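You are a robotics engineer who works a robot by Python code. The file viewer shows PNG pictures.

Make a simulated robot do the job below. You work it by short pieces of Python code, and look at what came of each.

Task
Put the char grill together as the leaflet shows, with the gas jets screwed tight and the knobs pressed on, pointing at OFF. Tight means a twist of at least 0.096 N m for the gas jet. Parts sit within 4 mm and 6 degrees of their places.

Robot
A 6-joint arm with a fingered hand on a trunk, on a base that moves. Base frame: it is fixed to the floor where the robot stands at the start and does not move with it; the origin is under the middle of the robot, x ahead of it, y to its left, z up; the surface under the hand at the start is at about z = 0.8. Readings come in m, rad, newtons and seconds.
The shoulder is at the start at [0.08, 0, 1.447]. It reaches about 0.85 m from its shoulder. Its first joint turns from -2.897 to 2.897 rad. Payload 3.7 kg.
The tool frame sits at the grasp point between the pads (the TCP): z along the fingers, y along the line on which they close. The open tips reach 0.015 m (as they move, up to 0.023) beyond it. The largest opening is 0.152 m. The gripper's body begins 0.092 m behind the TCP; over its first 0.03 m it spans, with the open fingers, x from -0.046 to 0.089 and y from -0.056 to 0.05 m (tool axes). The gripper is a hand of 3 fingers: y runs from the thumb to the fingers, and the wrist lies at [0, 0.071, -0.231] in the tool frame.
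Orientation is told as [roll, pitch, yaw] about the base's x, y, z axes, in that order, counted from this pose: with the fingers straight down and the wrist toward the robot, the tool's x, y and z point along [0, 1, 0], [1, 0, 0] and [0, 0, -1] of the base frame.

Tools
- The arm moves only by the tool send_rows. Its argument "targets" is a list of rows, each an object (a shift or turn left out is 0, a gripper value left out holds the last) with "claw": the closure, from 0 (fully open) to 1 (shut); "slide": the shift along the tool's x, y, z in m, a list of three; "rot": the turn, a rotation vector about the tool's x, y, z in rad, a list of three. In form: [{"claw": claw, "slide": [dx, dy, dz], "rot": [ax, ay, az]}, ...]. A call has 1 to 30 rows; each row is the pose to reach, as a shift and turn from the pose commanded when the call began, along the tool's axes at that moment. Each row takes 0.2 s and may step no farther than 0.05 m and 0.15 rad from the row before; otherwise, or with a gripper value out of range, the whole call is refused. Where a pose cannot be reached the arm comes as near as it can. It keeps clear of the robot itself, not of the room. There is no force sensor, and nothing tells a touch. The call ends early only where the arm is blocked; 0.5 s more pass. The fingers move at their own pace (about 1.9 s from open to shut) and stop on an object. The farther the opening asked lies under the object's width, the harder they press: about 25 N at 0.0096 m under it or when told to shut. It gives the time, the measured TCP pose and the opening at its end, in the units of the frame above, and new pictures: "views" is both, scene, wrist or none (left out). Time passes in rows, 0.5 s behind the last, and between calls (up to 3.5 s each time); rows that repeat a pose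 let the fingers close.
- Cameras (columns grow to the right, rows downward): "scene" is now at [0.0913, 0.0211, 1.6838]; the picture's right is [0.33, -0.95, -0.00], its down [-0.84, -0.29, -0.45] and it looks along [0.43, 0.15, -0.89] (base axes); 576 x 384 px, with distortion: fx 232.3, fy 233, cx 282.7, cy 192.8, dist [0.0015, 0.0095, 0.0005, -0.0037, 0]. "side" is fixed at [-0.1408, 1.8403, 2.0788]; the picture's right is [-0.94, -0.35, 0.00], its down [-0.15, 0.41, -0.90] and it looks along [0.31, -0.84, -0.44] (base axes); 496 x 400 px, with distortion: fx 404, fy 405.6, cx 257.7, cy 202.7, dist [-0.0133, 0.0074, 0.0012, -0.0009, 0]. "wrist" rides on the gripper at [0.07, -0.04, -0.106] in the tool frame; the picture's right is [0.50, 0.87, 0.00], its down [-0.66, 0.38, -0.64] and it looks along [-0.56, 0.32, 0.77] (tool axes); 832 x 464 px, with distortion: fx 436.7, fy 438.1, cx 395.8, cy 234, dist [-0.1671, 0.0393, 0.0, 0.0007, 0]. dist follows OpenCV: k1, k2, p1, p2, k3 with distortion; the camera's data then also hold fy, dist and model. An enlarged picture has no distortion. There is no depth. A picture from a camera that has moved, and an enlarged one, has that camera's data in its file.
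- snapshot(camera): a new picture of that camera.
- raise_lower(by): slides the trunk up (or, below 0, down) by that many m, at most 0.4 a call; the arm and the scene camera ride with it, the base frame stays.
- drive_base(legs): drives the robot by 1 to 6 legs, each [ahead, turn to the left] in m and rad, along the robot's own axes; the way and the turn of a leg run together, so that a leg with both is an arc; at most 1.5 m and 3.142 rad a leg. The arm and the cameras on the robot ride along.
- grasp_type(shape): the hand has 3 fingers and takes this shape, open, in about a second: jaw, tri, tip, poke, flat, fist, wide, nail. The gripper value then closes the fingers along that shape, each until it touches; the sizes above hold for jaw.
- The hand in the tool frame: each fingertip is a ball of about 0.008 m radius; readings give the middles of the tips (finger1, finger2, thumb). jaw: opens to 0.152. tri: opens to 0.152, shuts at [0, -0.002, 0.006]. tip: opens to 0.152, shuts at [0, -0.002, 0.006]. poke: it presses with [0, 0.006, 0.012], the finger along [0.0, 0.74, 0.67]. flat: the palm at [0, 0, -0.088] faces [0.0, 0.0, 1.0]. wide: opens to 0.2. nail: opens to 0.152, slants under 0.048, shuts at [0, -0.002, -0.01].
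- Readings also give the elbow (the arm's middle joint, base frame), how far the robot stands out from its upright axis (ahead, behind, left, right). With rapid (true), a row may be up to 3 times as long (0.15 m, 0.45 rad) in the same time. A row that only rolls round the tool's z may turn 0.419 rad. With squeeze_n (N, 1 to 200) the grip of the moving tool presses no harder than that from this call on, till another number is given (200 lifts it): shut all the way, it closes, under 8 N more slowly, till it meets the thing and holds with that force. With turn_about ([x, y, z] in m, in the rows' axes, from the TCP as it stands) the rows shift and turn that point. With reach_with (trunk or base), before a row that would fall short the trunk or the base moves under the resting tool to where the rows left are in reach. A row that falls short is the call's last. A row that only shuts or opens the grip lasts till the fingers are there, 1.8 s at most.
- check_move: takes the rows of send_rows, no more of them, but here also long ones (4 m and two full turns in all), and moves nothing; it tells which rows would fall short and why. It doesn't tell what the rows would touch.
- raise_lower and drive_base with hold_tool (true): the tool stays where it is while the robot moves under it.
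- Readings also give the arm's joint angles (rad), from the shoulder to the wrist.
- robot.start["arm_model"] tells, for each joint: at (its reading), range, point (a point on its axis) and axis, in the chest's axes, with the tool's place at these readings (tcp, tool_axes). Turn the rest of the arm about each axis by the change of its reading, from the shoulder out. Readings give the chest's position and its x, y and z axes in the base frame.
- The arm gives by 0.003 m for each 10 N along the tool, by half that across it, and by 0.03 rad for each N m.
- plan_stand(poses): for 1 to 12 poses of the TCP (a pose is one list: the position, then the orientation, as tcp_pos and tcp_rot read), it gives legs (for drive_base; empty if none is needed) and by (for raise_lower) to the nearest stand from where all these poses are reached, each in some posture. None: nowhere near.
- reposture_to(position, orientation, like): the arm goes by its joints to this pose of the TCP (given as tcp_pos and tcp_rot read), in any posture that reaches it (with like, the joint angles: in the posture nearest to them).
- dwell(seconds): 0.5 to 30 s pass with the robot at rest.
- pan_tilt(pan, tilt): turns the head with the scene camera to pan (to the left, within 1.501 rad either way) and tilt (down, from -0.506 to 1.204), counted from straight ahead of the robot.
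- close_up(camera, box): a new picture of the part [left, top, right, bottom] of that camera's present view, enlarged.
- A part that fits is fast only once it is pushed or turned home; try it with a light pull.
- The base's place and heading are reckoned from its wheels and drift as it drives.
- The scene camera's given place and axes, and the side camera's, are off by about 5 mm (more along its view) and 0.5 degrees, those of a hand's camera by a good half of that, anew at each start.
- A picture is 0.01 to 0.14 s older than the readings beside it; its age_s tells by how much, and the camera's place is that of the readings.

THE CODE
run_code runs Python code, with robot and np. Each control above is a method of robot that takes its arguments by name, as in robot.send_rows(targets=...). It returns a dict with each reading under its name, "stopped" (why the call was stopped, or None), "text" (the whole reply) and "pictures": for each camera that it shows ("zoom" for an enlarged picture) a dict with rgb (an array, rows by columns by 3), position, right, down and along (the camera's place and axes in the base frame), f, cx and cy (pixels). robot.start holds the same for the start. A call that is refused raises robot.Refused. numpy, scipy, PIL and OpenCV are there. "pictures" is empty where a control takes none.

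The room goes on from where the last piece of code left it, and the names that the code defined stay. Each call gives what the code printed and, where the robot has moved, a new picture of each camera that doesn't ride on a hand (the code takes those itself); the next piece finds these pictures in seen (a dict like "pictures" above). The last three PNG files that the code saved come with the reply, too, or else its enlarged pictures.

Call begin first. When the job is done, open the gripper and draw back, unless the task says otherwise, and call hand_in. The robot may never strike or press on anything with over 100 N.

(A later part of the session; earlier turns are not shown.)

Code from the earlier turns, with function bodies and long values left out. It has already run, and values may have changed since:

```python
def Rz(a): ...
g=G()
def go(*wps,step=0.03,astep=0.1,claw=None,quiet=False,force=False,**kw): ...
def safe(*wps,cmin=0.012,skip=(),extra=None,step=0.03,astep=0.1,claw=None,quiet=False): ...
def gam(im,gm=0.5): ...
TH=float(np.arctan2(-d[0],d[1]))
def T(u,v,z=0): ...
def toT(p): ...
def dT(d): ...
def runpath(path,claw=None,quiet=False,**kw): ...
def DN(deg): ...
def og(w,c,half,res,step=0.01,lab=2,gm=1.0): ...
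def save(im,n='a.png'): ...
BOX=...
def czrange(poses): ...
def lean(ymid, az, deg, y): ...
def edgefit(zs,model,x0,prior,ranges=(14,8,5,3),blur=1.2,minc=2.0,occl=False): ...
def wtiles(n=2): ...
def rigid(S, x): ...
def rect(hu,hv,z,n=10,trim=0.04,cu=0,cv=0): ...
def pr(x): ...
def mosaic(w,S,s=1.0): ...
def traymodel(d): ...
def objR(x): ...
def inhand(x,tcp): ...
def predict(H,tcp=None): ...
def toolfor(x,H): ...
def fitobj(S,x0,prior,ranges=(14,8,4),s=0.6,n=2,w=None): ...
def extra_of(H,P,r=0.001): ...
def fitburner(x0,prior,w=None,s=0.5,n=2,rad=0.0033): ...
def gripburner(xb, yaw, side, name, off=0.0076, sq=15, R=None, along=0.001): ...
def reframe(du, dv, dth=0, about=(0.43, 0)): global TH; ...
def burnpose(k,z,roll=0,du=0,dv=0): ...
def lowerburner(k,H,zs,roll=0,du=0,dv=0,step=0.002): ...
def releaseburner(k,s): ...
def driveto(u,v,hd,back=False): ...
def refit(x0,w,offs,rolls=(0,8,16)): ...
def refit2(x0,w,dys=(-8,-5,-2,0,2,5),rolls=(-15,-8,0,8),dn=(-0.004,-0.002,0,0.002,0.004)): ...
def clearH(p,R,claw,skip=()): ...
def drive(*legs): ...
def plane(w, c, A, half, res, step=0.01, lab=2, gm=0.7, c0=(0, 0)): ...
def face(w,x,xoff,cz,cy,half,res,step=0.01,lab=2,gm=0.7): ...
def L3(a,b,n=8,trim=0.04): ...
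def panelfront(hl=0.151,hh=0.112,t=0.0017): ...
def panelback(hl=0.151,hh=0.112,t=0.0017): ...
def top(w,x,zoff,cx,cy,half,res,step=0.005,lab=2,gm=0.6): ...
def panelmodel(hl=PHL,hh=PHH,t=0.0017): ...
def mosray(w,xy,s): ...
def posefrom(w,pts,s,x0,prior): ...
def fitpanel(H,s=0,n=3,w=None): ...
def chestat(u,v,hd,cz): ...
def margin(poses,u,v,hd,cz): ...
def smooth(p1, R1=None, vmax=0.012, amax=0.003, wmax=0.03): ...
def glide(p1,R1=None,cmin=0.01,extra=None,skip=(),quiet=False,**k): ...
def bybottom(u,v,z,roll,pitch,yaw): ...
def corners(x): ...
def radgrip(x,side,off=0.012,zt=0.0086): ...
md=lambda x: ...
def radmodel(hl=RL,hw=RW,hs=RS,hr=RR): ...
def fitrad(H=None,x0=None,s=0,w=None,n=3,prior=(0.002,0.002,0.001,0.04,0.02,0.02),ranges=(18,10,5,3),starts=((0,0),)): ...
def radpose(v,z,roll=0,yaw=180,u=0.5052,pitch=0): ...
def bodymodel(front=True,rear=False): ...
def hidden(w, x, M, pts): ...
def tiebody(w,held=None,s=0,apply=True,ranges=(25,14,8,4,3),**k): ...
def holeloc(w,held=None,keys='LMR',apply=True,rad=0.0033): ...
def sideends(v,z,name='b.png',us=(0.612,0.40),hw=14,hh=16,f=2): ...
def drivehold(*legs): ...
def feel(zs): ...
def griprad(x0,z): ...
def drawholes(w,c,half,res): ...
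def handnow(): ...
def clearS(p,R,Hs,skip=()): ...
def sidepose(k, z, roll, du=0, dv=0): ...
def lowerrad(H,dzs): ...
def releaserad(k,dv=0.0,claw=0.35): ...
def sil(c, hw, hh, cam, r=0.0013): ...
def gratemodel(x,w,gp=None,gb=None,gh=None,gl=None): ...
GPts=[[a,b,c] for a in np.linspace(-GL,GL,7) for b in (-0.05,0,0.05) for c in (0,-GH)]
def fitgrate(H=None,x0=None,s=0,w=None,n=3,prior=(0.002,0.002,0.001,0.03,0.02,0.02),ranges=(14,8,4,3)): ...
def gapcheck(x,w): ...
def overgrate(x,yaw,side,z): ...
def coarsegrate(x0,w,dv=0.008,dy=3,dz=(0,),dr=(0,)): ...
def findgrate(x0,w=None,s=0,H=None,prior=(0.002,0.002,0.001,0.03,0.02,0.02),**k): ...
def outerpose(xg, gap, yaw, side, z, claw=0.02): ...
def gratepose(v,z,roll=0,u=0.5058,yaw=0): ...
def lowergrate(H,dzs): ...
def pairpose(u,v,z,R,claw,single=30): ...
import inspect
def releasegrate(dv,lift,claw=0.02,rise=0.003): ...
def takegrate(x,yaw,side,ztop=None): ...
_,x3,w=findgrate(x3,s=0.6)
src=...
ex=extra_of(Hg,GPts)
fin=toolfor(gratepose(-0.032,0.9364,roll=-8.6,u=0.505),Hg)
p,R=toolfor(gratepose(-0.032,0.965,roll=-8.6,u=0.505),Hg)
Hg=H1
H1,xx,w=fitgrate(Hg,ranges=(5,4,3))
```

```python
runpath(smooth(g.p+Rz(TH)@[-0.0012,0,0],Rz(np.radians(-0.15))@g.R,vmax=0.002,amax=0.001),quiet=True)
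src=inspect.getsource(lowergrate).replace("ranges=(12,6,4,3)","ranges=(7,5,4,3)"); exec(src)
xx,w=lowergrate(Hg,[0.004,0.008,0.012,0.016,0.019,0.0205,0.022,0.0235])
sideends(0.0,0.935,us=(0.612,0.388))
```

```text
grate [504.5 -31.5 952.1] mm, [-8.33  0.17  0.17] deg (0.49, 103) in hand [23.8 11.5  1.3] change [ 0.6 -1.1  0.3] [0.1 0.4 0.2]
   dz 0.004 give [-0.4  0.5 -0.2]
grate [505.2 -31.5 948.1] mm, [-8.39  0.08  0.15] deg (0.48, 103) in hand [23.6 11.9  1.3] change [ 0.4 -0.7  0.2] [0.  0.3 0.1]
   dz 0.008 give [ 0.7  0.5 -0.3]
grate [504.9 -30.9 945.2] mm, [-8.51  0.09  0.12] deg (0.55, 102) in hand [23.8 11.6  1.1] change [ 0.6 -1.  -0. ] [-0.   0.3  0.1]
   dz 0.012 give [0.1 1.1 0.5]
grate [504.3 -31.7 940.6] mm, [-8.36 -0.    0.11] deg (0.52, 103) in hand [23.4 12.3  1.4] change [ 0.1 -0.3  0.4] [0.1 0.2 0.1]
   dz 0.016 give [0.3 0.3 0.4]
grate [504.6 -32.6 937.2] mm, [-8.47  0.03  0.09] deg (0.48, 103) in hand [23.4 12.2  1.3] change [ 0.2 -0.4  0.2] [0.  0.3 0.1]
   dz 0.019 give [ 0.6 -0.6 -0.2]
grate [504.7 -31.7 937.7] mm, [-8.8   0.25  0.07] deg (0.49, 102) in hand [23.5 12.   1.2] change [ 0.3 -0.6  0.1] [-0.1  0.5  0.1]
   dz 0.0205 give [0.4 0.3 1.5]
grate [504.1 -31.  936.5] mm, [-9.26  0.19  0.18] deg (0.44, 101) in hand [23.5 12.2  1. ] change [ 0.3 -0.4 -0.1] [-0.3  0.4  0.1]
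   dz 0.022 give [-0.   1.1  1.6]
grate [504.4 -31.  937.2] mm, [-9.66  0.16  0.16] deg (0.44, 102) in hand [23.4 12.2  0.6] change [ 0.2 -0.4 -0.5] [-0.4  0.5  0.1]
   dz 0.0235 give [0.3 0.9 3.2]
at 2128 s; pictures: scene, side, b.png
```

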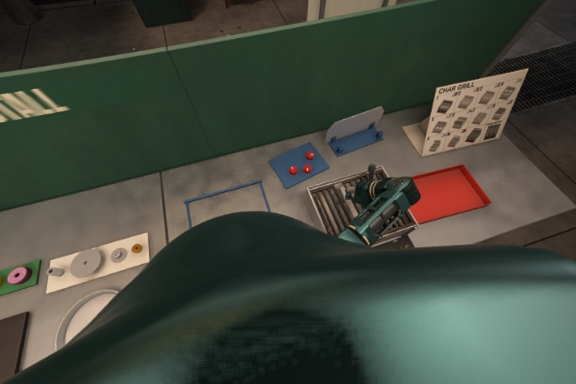

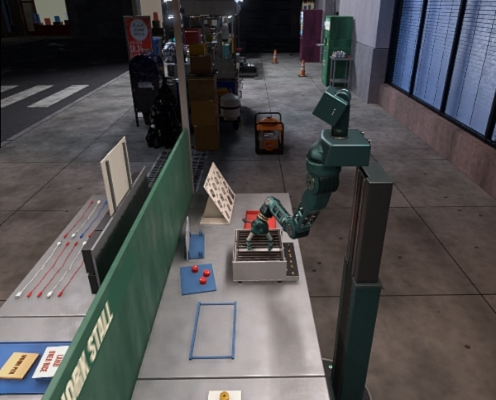

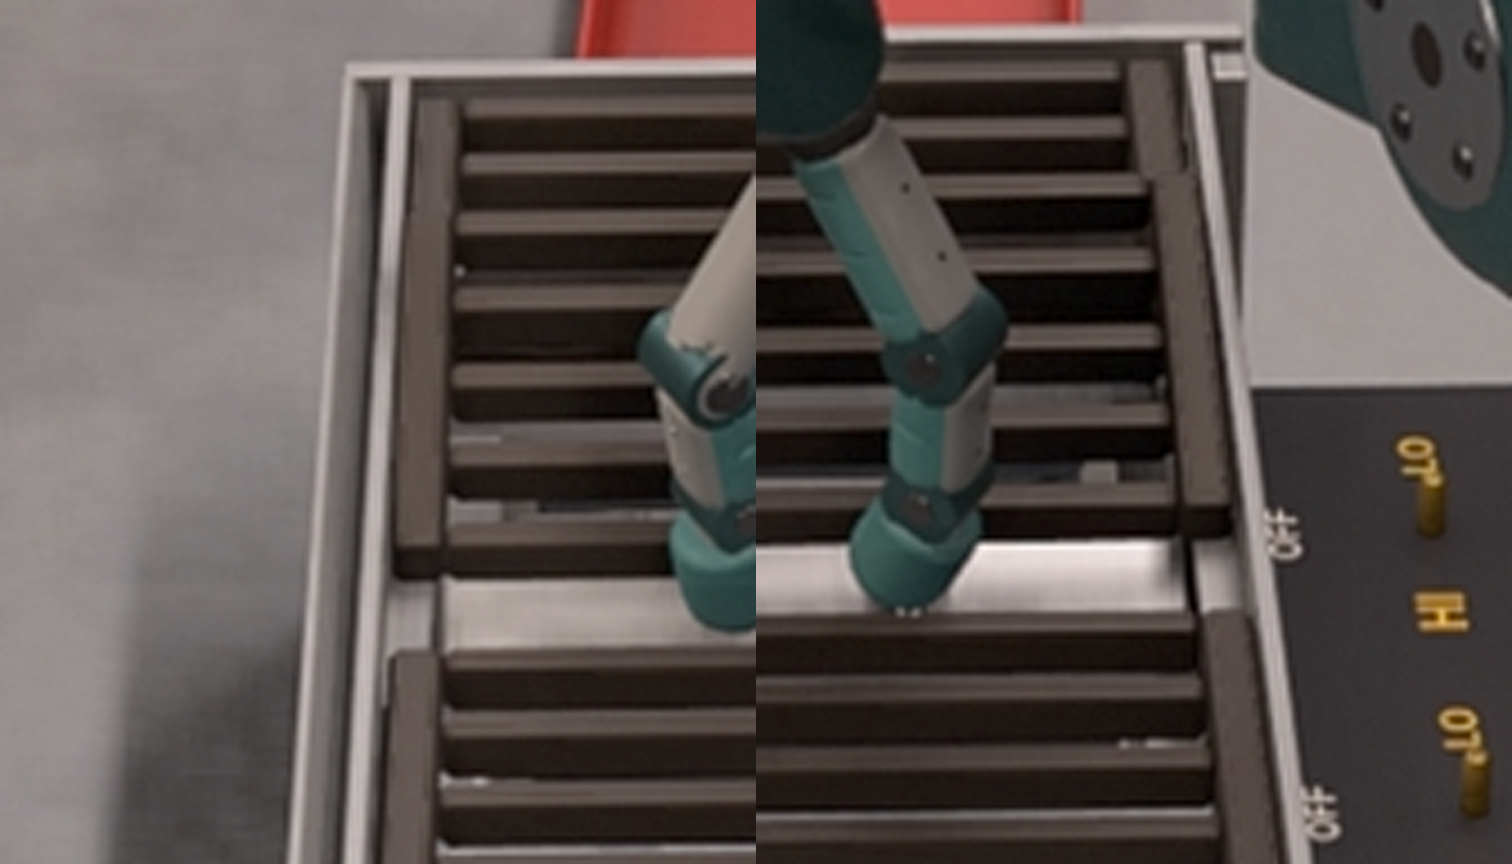

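```python
releasegrate(-0.005,0.0015,rise=0.004)
xt=xx.copy()
_,xt,w=fitgrate(None,x0=xt,ranges=(7,5,4,3),s=0.6)
sideends(0.0,0.935,us=(0.612,0.388))
for deg in (0,3,5,8):
    Rp=lean(-150,-90,deg,-150); r=0.008+0.076*0.98; tipT=np.array([r*np.cos(np.radians(30)),r*np.sin(np.radians(30)),0.006])
    ps=[(T(0.505,v,0.94)-Rp@tipT,Rp) for v in (-0.095,-0.055)]
    print(deg,czrange(ps),clearH(*ps[1],0.02))
```

```text
tips [[71.8, 40.3, 5.6], [-72.5, 41.8, 5.7], [0.3, -83.1, 6.0]] circle c [-0.8 -0.1] r 83.0 w 148.2
grate [504.2 -30.1 937.4] mm, [-9.43  0.25  0.21] deg (0.49, 123) in hand [14.3  7.4 33.3] 
0 [(1.39, 0.04), (1.4, 0.06), (1.41, 0.09), (1.42, 0.11), (1.43, 0.14), (1.44, 0.17), (1.45, 0.19), (1.46, 0.22), (1.47, 0.25), (1.48, 0.28)] [('g1', (2.0, 5)), ('g2', (2.0, 11)), ('rL', (14.8, 17)), ('rR', (20.2, 5))]
3 [(1.4, 0.04), (1.41, 0.06), (1.42, 0.09), (1.43, 0.11), (1.44, 0.14), (1.45, 0.16), (1.46, 0.19), (1.47, 0.22), (1.48, 0.25)] [('g1', (2.0, 5)), ('g2', (8.5, 11)), ('rR', (20.2, 5)), ('rL', (21.2, 11))]
5 [(1.41, 0.05), (1.42, 0.07), (1.43, 0.1), (1.44, 0.12), (1.45, 0.15), (1.46, 0.18), (1.47, 0.2), (1.48, 0.23)] [('g1', (2.0, 5)), ('g2', (12.8, 11)), ('rR', (20.2, 5)), ('rM', (25.5, 5))]
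8 [(1.42, 0.05), (1.43, 0.08), (1.44, 0.1), (1.45, 0.13), (1.46, 0.15), (1.47, 0.18), (1.48, 0.21)] [('g1', (2.0, 5)), ('g2', (19.2, 11)), ('rR', (20.2, 5)), ('rM', (25.5, 5))]
at 2133 s; pictures: scene, side, a.png, b.png
```

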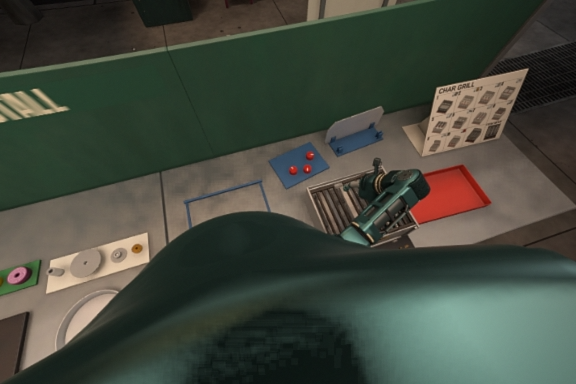

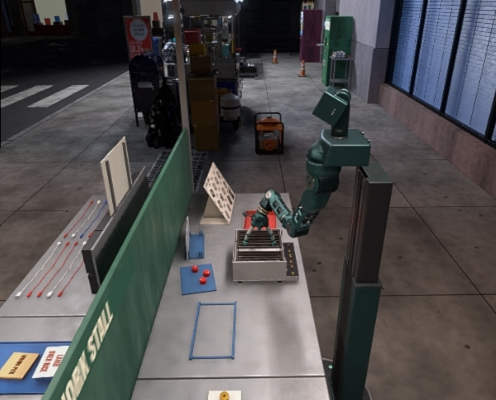

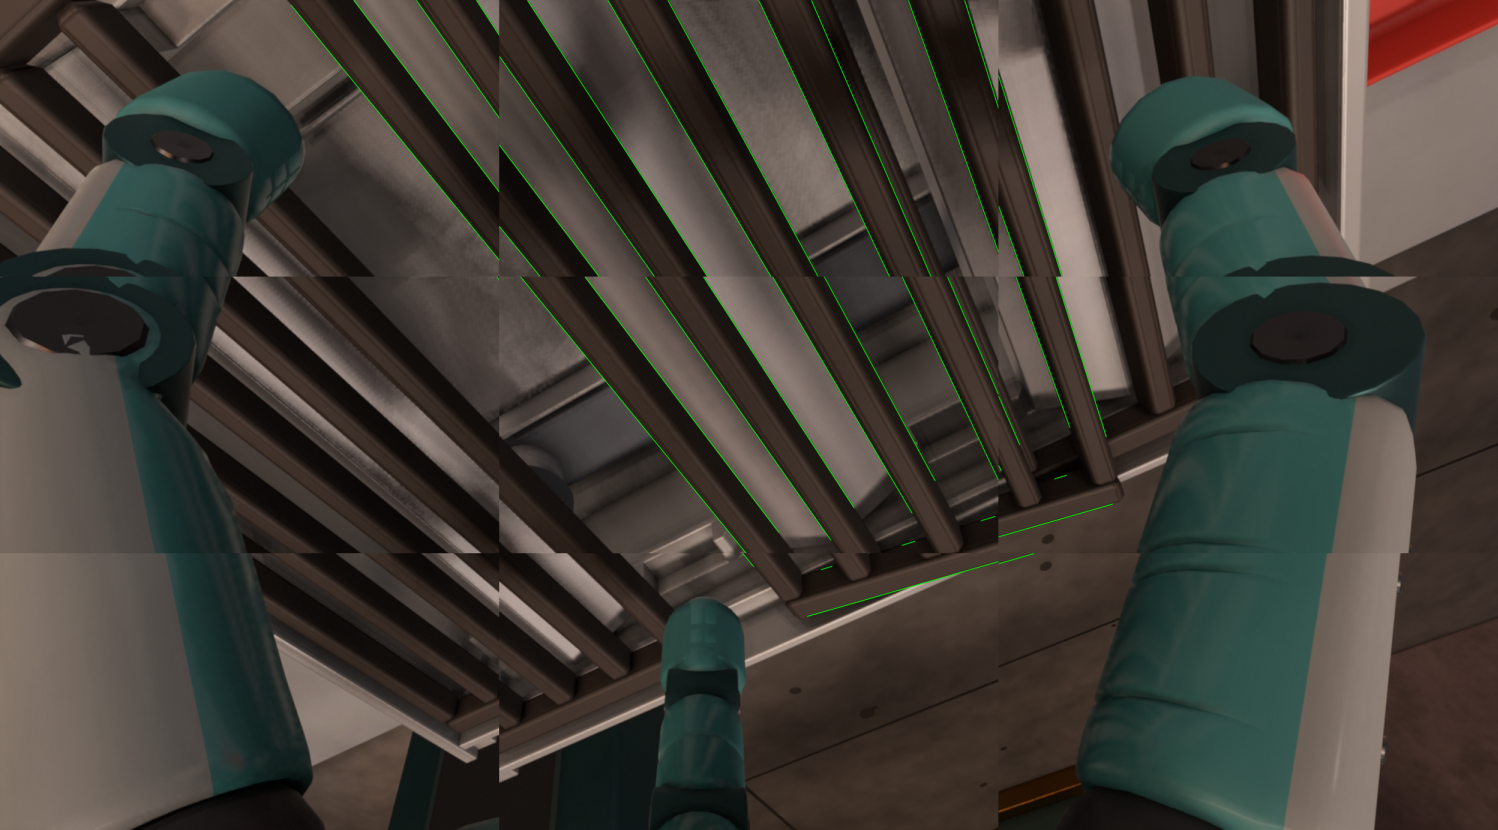

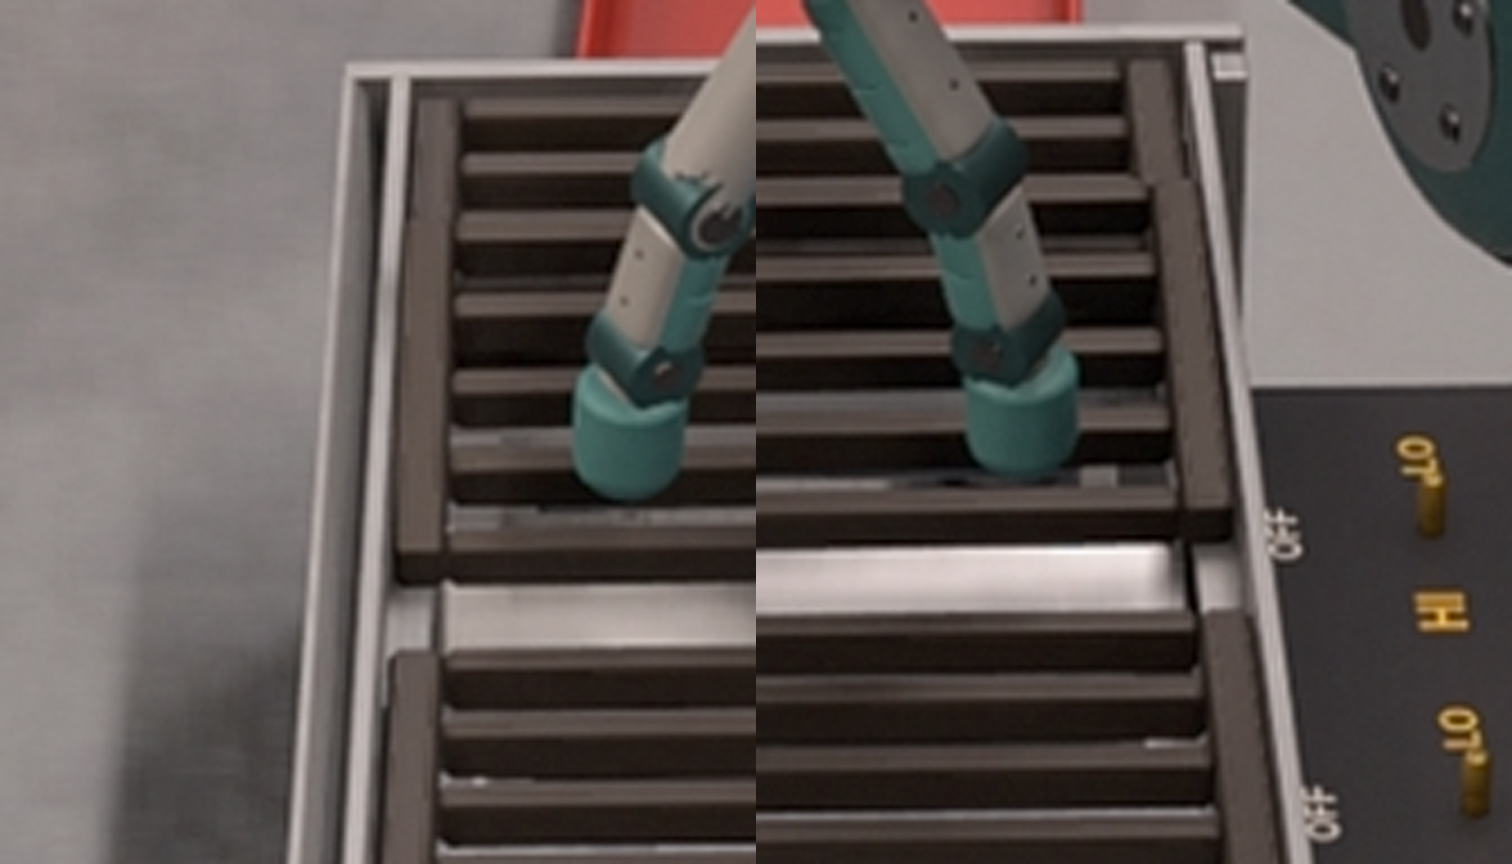

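```python
Rp=lean(-150,-90,5,-150)
def singlepose(u,v,z,R=None,claw=0.02):
    R=Rp if R is None else R; r=0.008+0.076*(1-claw)
    return T(u,v,z)-R@np.array([r*np.cos(np.radians(30)),r*np.sin(np.radians(30)),0.006]),R
go((g.p+[0,0,0.01],None),quiet=True)
safe(singlepose(0.5045,-0.096,0.965),cmin=0.01,step=0.01,astep=0.05,quiet=True)
runpath(smooth(*singlepose(0.5045,-0.095,0.941),vmax=0.004,amax=0.001),quiet=True)
_,xt,w=fitgrate(None,x0=xt,ranges=(7,5,4,3)); gapcheck(xt,w); g.free=False
def tiltx(v,yaw=0):
    x=gratepose(v,0.9374-(v+0.03)*0.1,roll=-9.4+(v+0.03)*90,u=0.5043); x[5]=yaw; return x
for v in (-0.080,-0.070):
    runpath(smooth(*singlepose(0.5045,v,0.9405),vmax=0.002,amax=0.001),quiet=True)
    _,xt,w=findgrate(tiltx(v+0.0565,xt[5]),dv=0.005,dy=1,s=0.6); gapcheck(xt,w); print(v,'give',(dT(g.cp-g.p)*1000).round(1))
sideends(0.0,0.935,us=(0.612,0.388))
```

```text
grate [503.3 -29.5 937.1] mm, [-9.26  0.34  0.19] deg (0.54, 117) in hand [14.3 10.  15.7] 
   tips in grate axes [[2.3, -65.4, -6.2], [-70.8, 55.3, 23.9], [73.8, 54.2, 24.3]]
grate [503.6 -24.4 937.4] mm, [-8.65  0.05  0.08] deg (0.55, 109) in hand [22.4 14.9 14.6] 
   tips in grate axes [[1.8, -56.8, -5.5], [-70.7, 64.9, 24.5], [73.8, 64.1, 24.6]]
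-0.08 give [ 0.8 -0.6  0.6]
grate [502.6 -13.5 935.7] mm, [-7.67 -0.   -0.06] deg (0.49, 109) in hand [22.2 14.8 15.5] 
   tips in grate axes [[2.0, -56.7, -2.7], [-70.8, 64.7, 24.2], [73.8, 64.2, 24.2]]
-0.07 give [-0.2  0.  -0.2]
at 2141 s; pictures: scene, side, a.png, b.png
```

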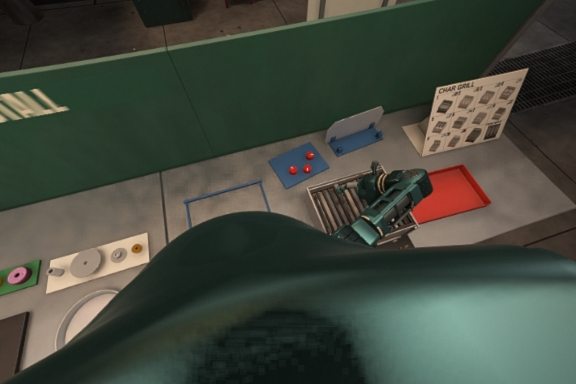

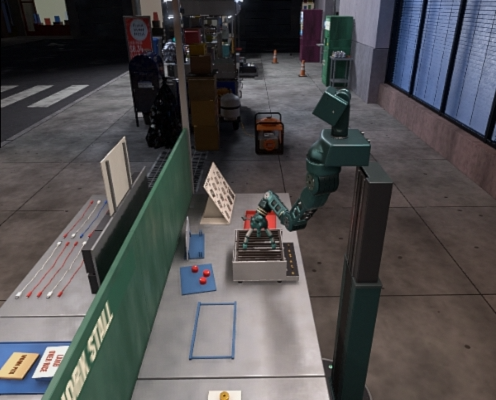

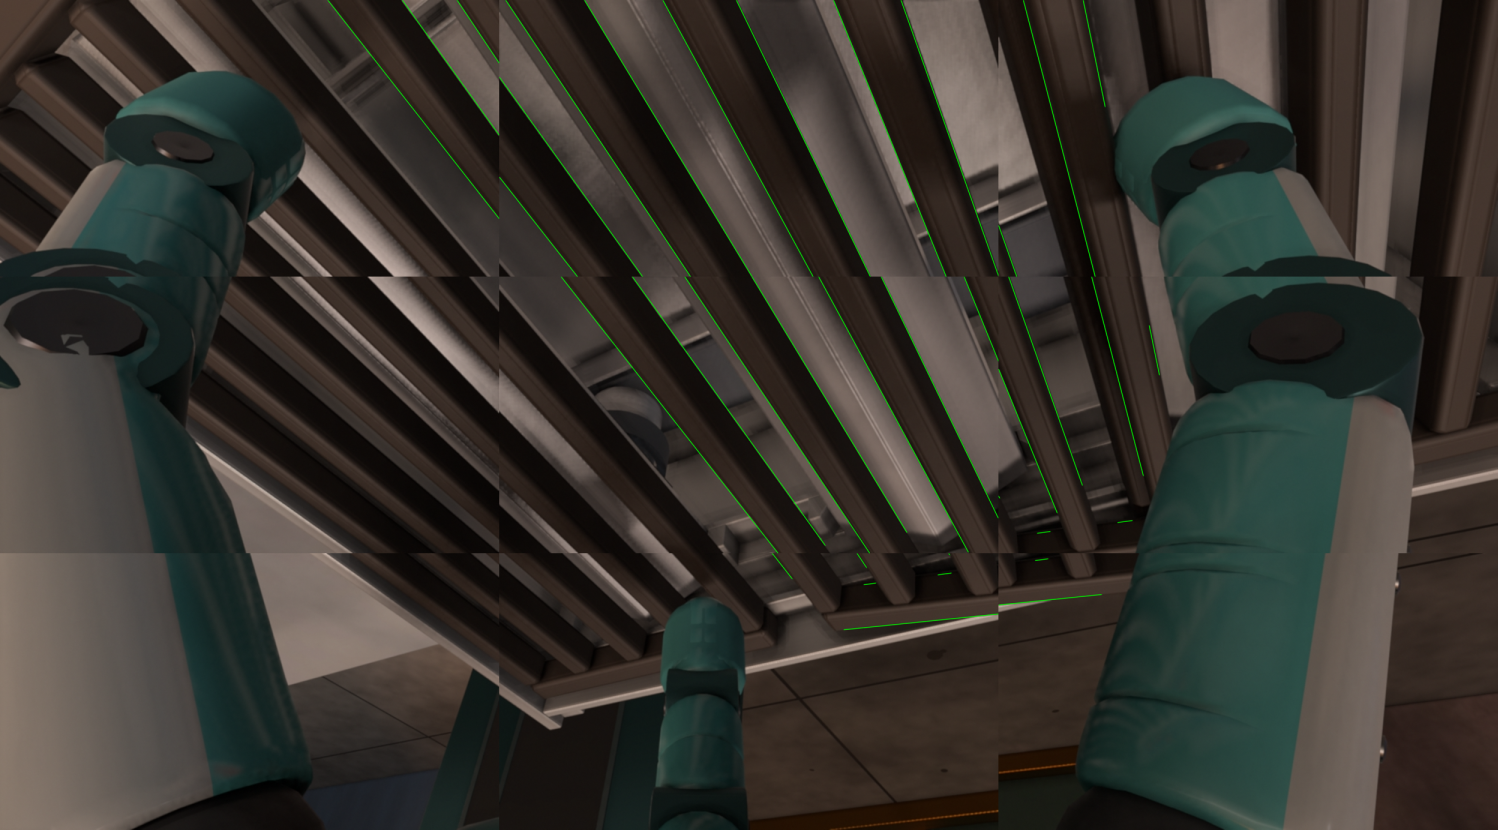

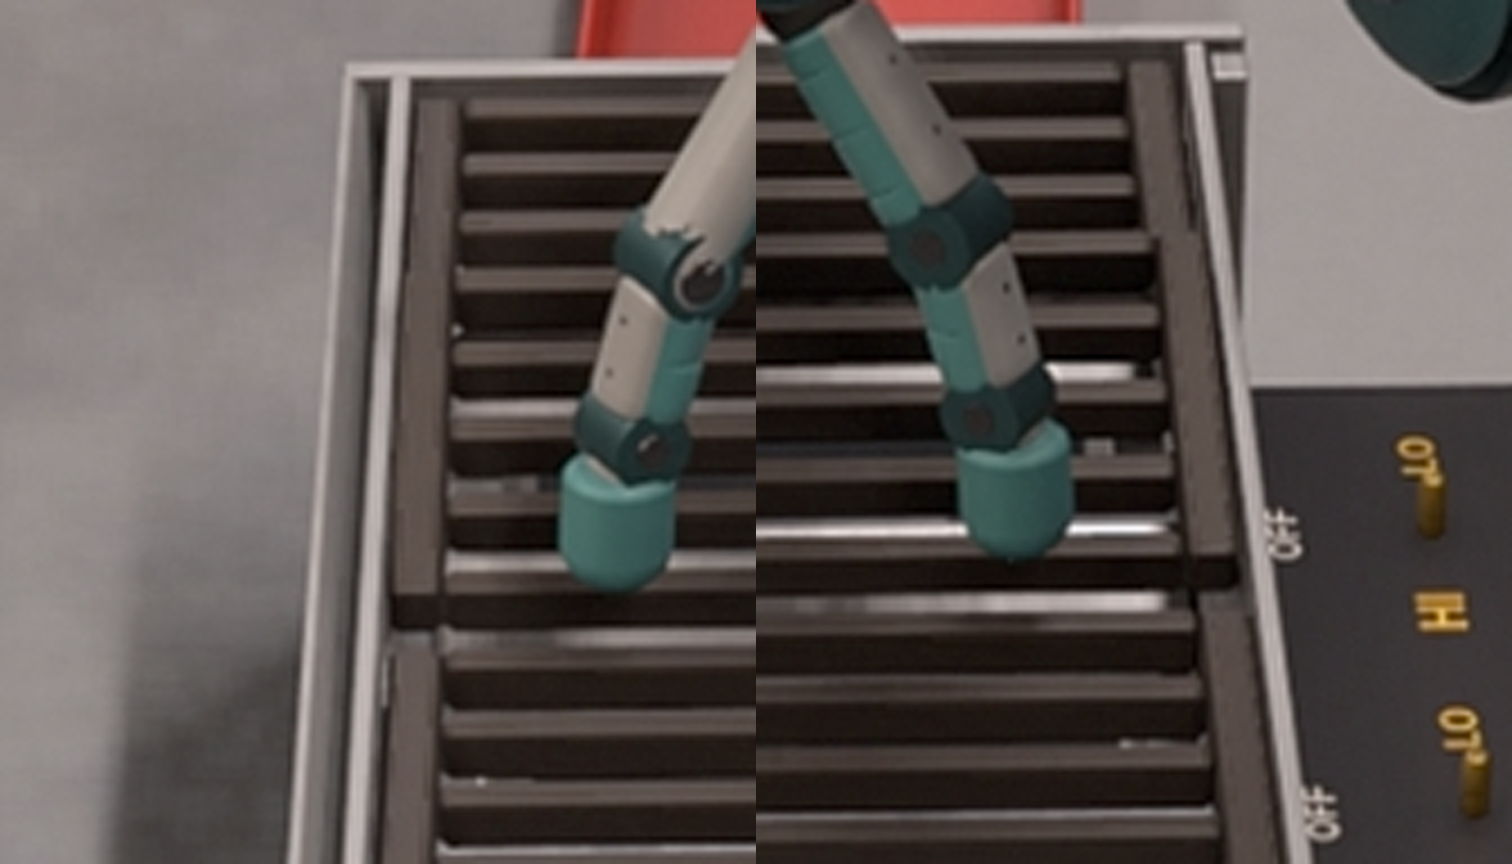

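```python
def bestgrate(x0s,w):
    out=[]
    for x0 in x0s:
        x=coarsegrate(x0,w,dv=0.004,dy=1); S=gratemodel(x,w); x,q=edgefit(w['tiles'],lambda x:rigid(S,x),x,(0.001,0.002,0.001,0.02,0.01,0.02),ranges=(8,6,4,3),occl=True); out.append((x,q)); print('    ',pr(x),q)
    return out
for v in (-0.064,-0.061,-0.0595,-0.058,-0.0565,-0.055):
    w0=g.w['rgb'].astype('f4')
    runpath(smooth(*singlepose(0.5045,v,0.940),vmax=0.001,amax=0.001),quiet=True)
    w=wtiles(3); print(v,'give',(dT(g.cp-g.p)*1000).round(1))
    x0=gratepose(v+0.0565,0.935,roll=-7,u=0.5043)
    o=bestgrate([x0,gratepose(-0.001,0.929,u=0.5043)],w)
    if abs(o[0][0][3])<np.radians(4) or o[0][1][0]>0.8: break
mosaic(w,rigid(gratemodel(o[1][0],w),o[1][0]),0.6)
sideends(0.0,0.935,us=(0.612,0.388))
```

```text
-0.064 give [ 0.4 -1.7 -0.5]
     [502.7  -9.8 934.8] mm, [-6.99 -0.03  0.04] deg (0.61, 109)
     [503.9  -5.1 929.5] mm, [0.58 0.12 0.74] deg (1.2, 79)
-0.061 give [ 1.3 -1.3 -1.1]
     [504.5  -4.2 934.9] mm, [-6.8   0.06 -0.06] deg (0.45, 111)
     [505.5  -5.  930.7] mm, [-1.51 -0.23 -0.16] deg (0.6, 107)
-0.0595 give [ 1.2 -0.4 -0.3]
     [504.   -4.1 935.1] mm, [-6.94 -0.03 -0.05] deg (0.51, 110)
     [505.8  -3.9 930.1] mm, [-2.82 -0.22 -0.14] deg (0.93, 102)
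-0.058 give [0.2 0.6 0.5]
     [503.7  -2.7 935.8] mm, [-6.92  0.09  0.01] deg (0.48, 106)
     [507.6  -3.7 931.5] mm, [-1.25 -0.09 -0.06] deg (0.55, 106)
-0.0565 give [ 0.5  0.9 -0.5]
     [500.6  -2.  935.3] mm, [-5.21 -0.44 -0.53] deg (1.0, 95)
     [504.4  -1.9 929.2] mm, [ 0.21  0.11 -0.58] deg (0.44, 109)
at 2148 s; pictures: scene, side, a.png, b.png
```

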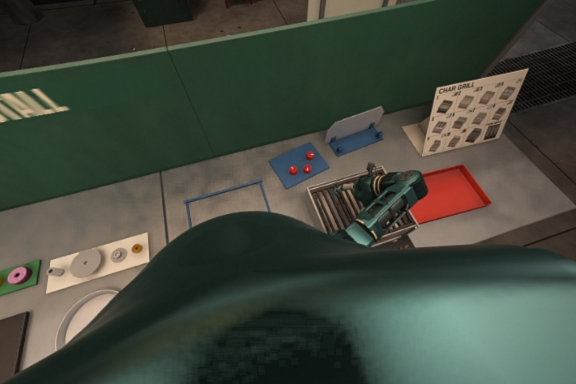

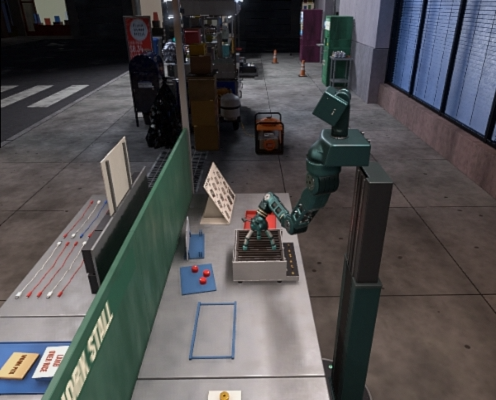

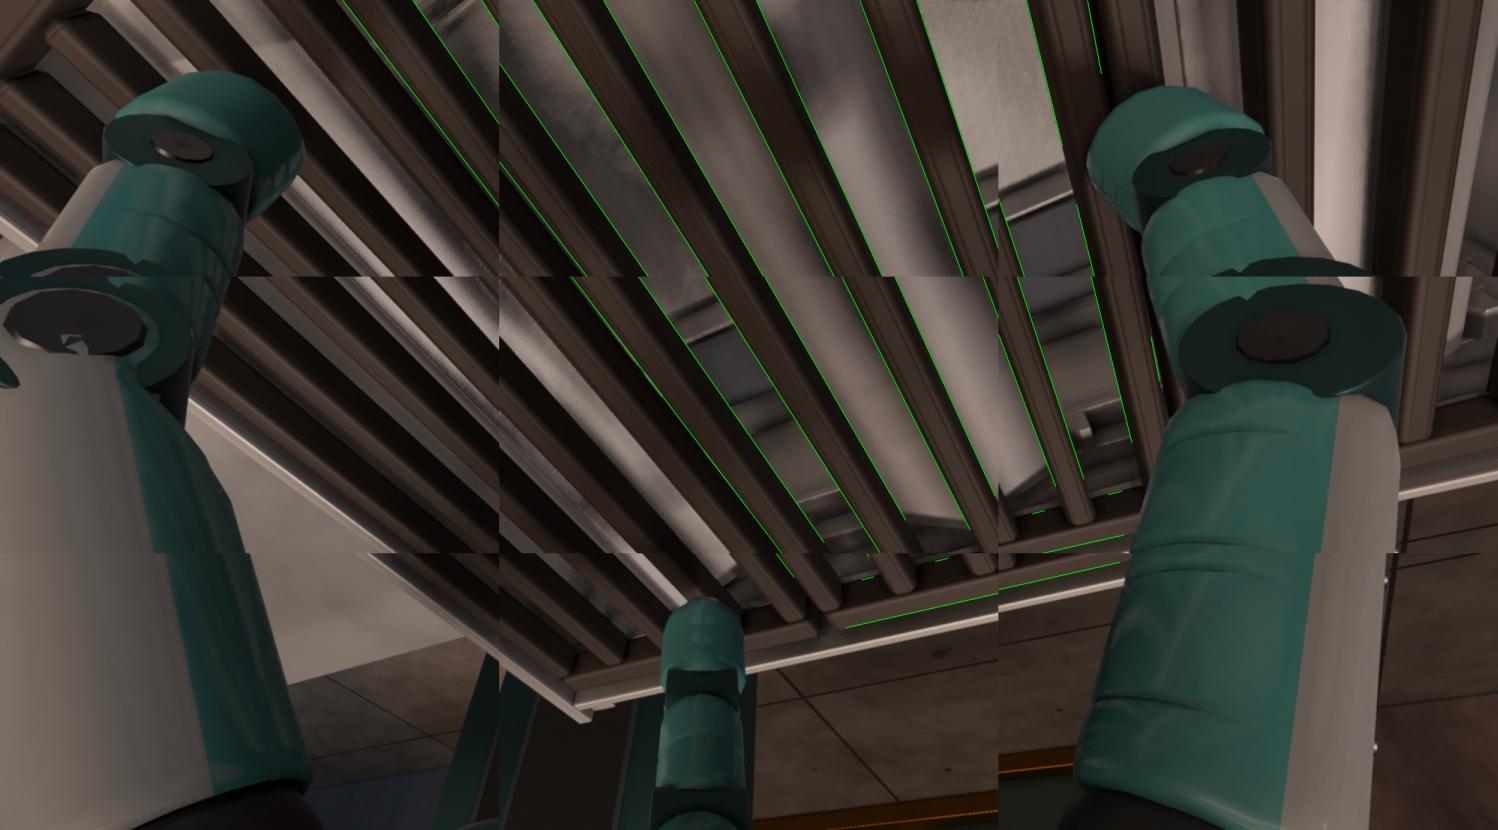

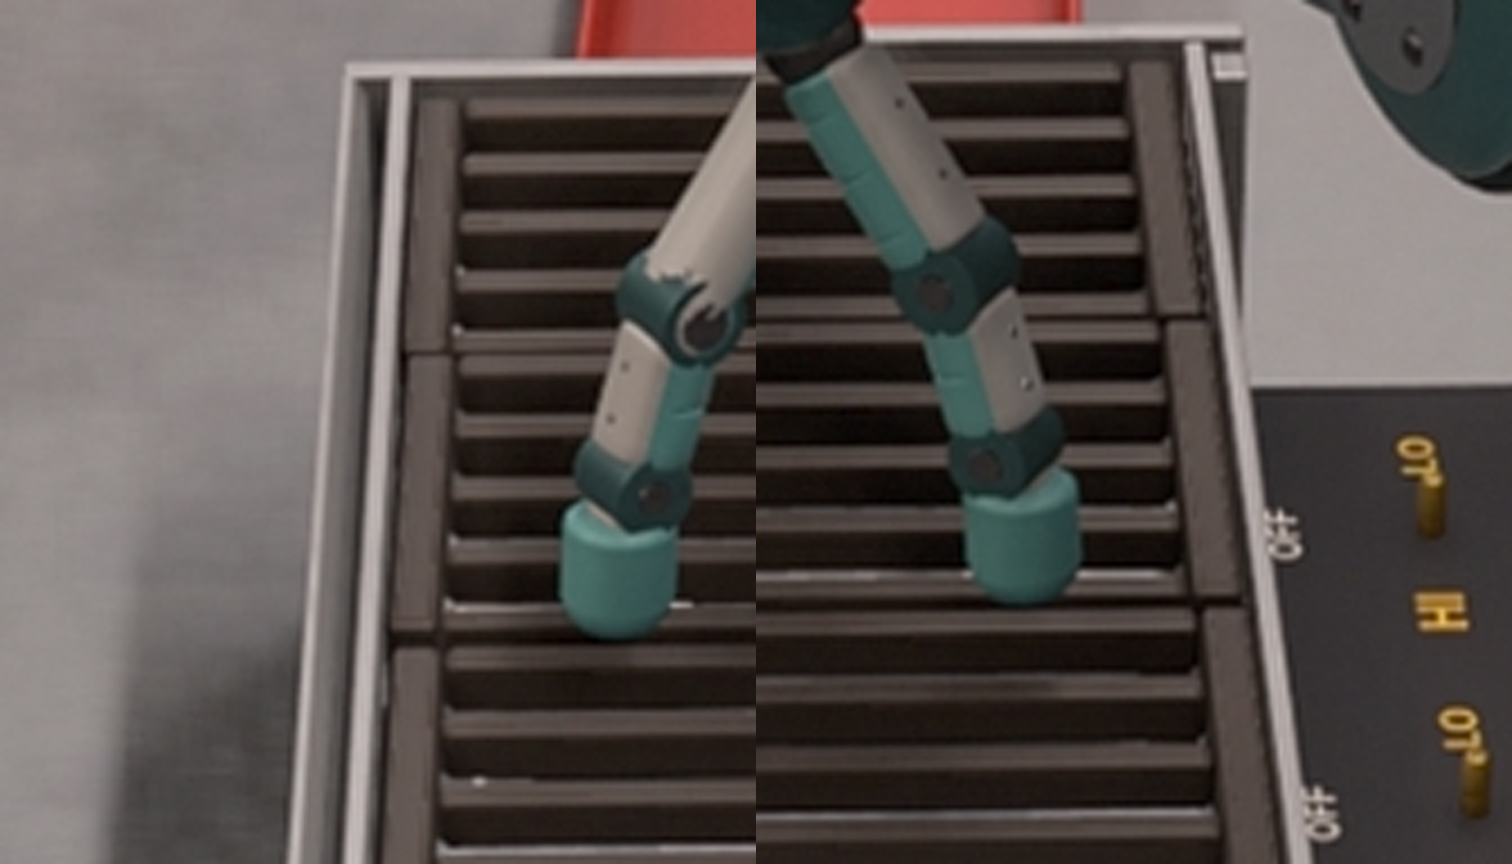

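```python
g.free=True
go((g.p+[0,0,0.03],None),step=0.008,quiet=True)
BOX['g3']=([0.387,-0.053,0.8],[0.624,0.053,0.9295]); BOX['grates']=([0.61,0.3,0.8],[0.8,0.635,0.811])
def allgrates(w):
    out=[]
    for v in (0.104,-0.001,-0.104):
        try:
            _,x,_=findgrate(gratepose(v,0.929,u=0.505),w=w,dv=0.003,dy=1,prior=(0.001,0.002,0.0003,0.003,0.003,0.02)); out.append(x)
        except Exception as e: print(v,'fail',e)
    return out
safe((T(0.56,0.0,1.02),DN(-150)),quiet=True)
w=wtiles(3); xb=tiebody(w,apply=False); o=allgrates(w)
save(og(w,(0.505,0.0,0.929),0.17,0.00022,gm=0.7),'b.png')
```

```text
body [500.3  -2.2 899.4] mm, [-0.01  0.18  0.09] deg (0.51, 113) sd [0.3 0.1 0.1 1.  2.1 1.9]
grate [503.8 103.4 928.9] mm, [0.44 0.71 0.32] deg (0.53, 138) in hand [-117.2   -2.5   90.9] 
grate [504.7  -2.6 929.4] mm, [-0.02  0.41 -0.52] deg (0.05, 141) in hand [-25.   49.8  90.3] 
grate [ 504.2 -104.8  929. ] mm, [ 0.06  0.05 -0.2 ] deg (0.06, 70) in hand [ 63.3 101.3  90.7]
at 2150 s; pictures: scene, side, b.png
```

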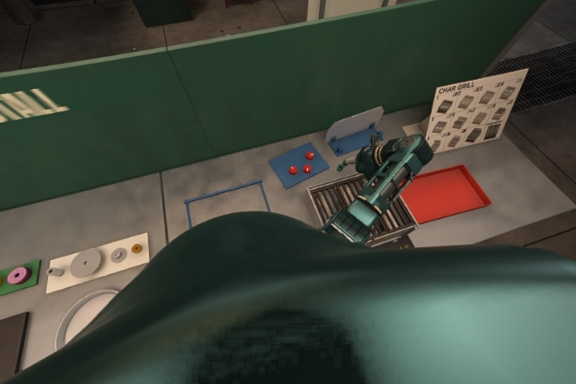

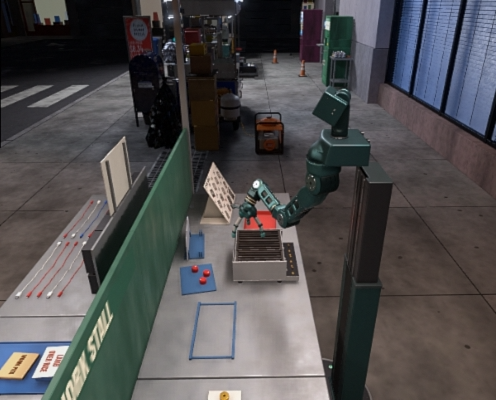

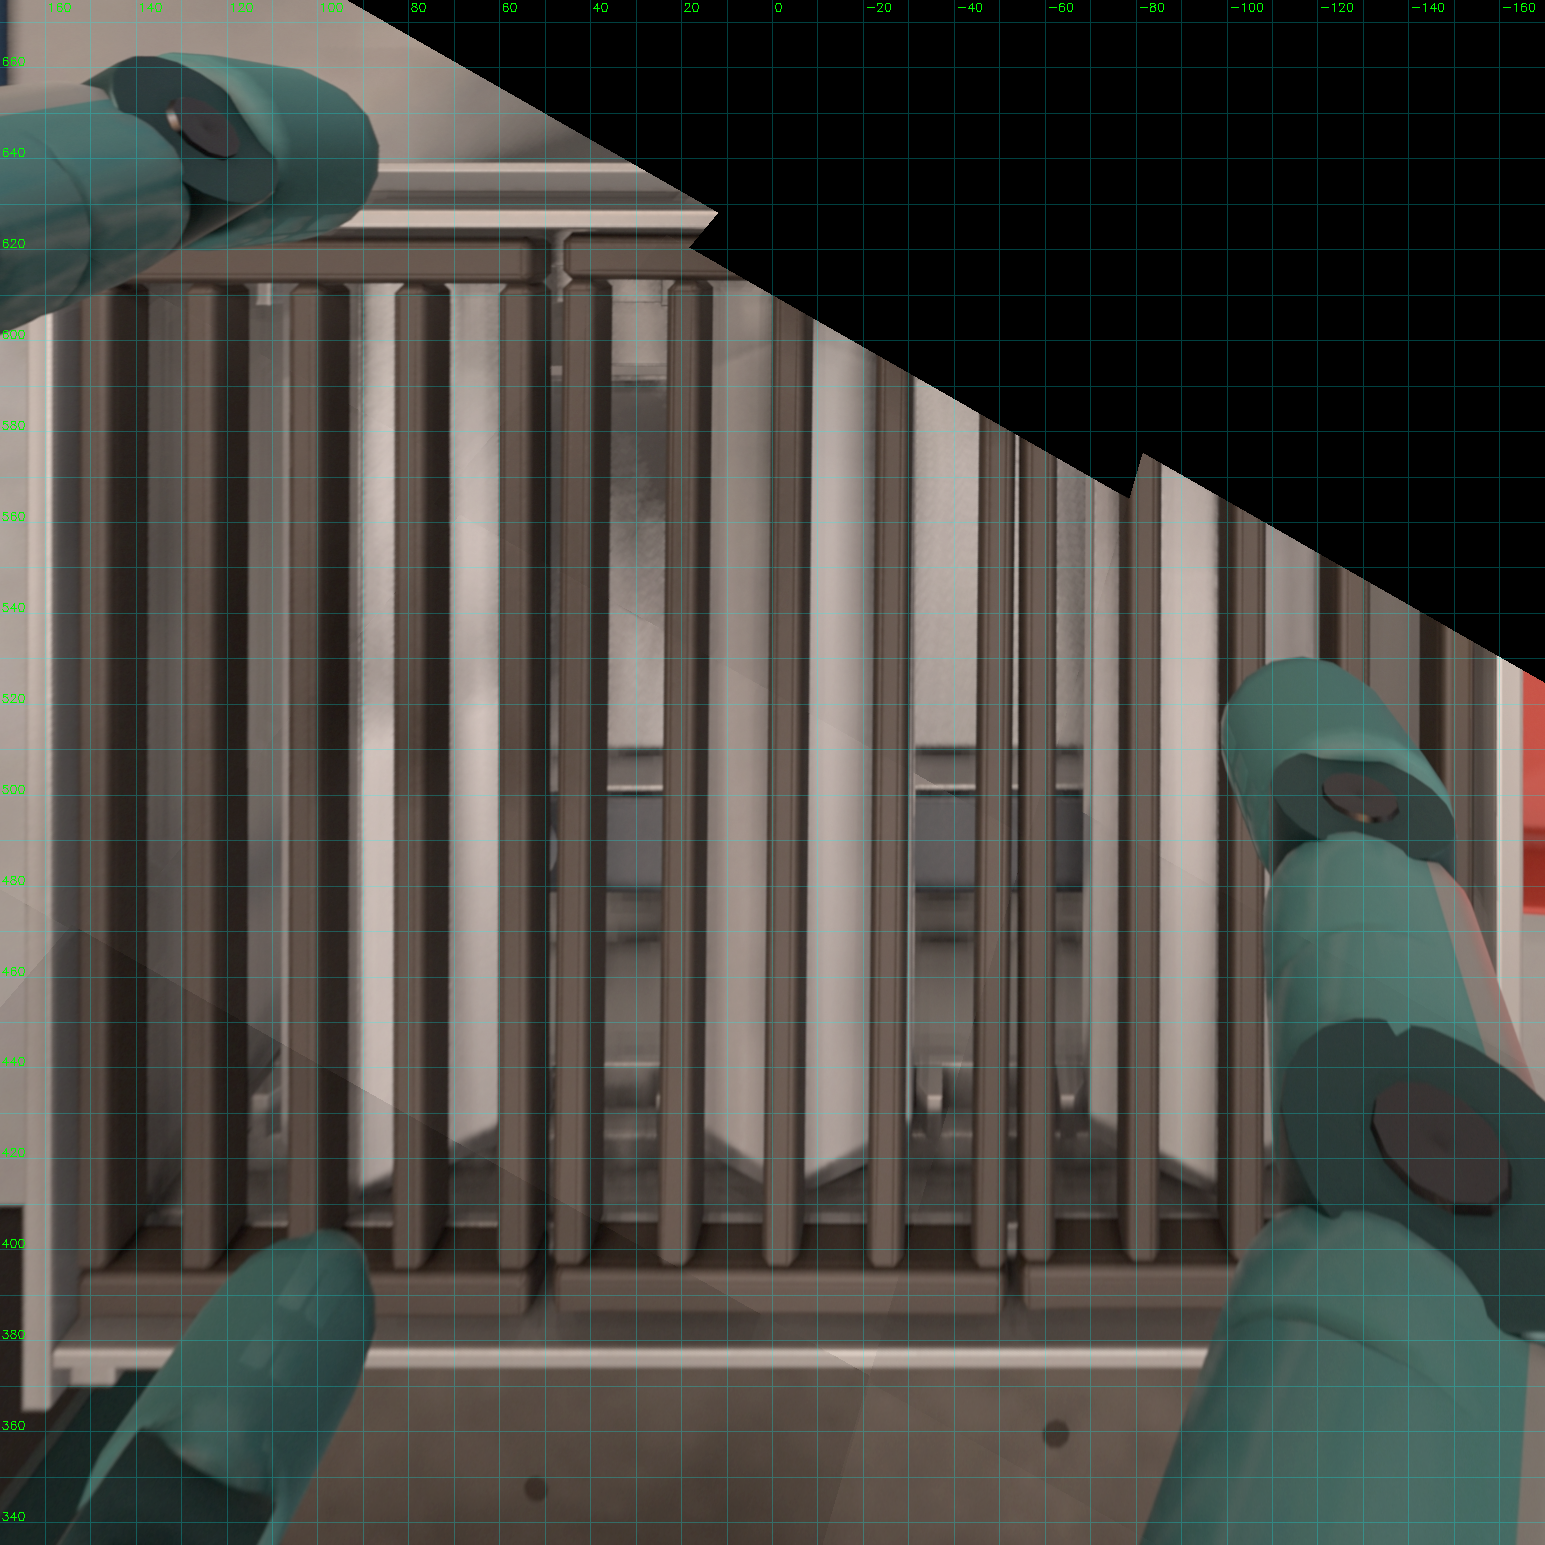

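```python
safe((T(0.563,0.06,0.985),DN(-165)),quiet=True)
w=wtiles(3); print(toT(w['position']))
save(og(w,(0.63,0.115,0.9375),0.05,0.00007,step=0.005,gm=0.7),'b.png')
save(gam(w['rgb'],0.7),'a.png')
```

```text
[0.6164 0.0031 1.0905]
at 2151 s; pictures: scene, side, b.png, a.png
```

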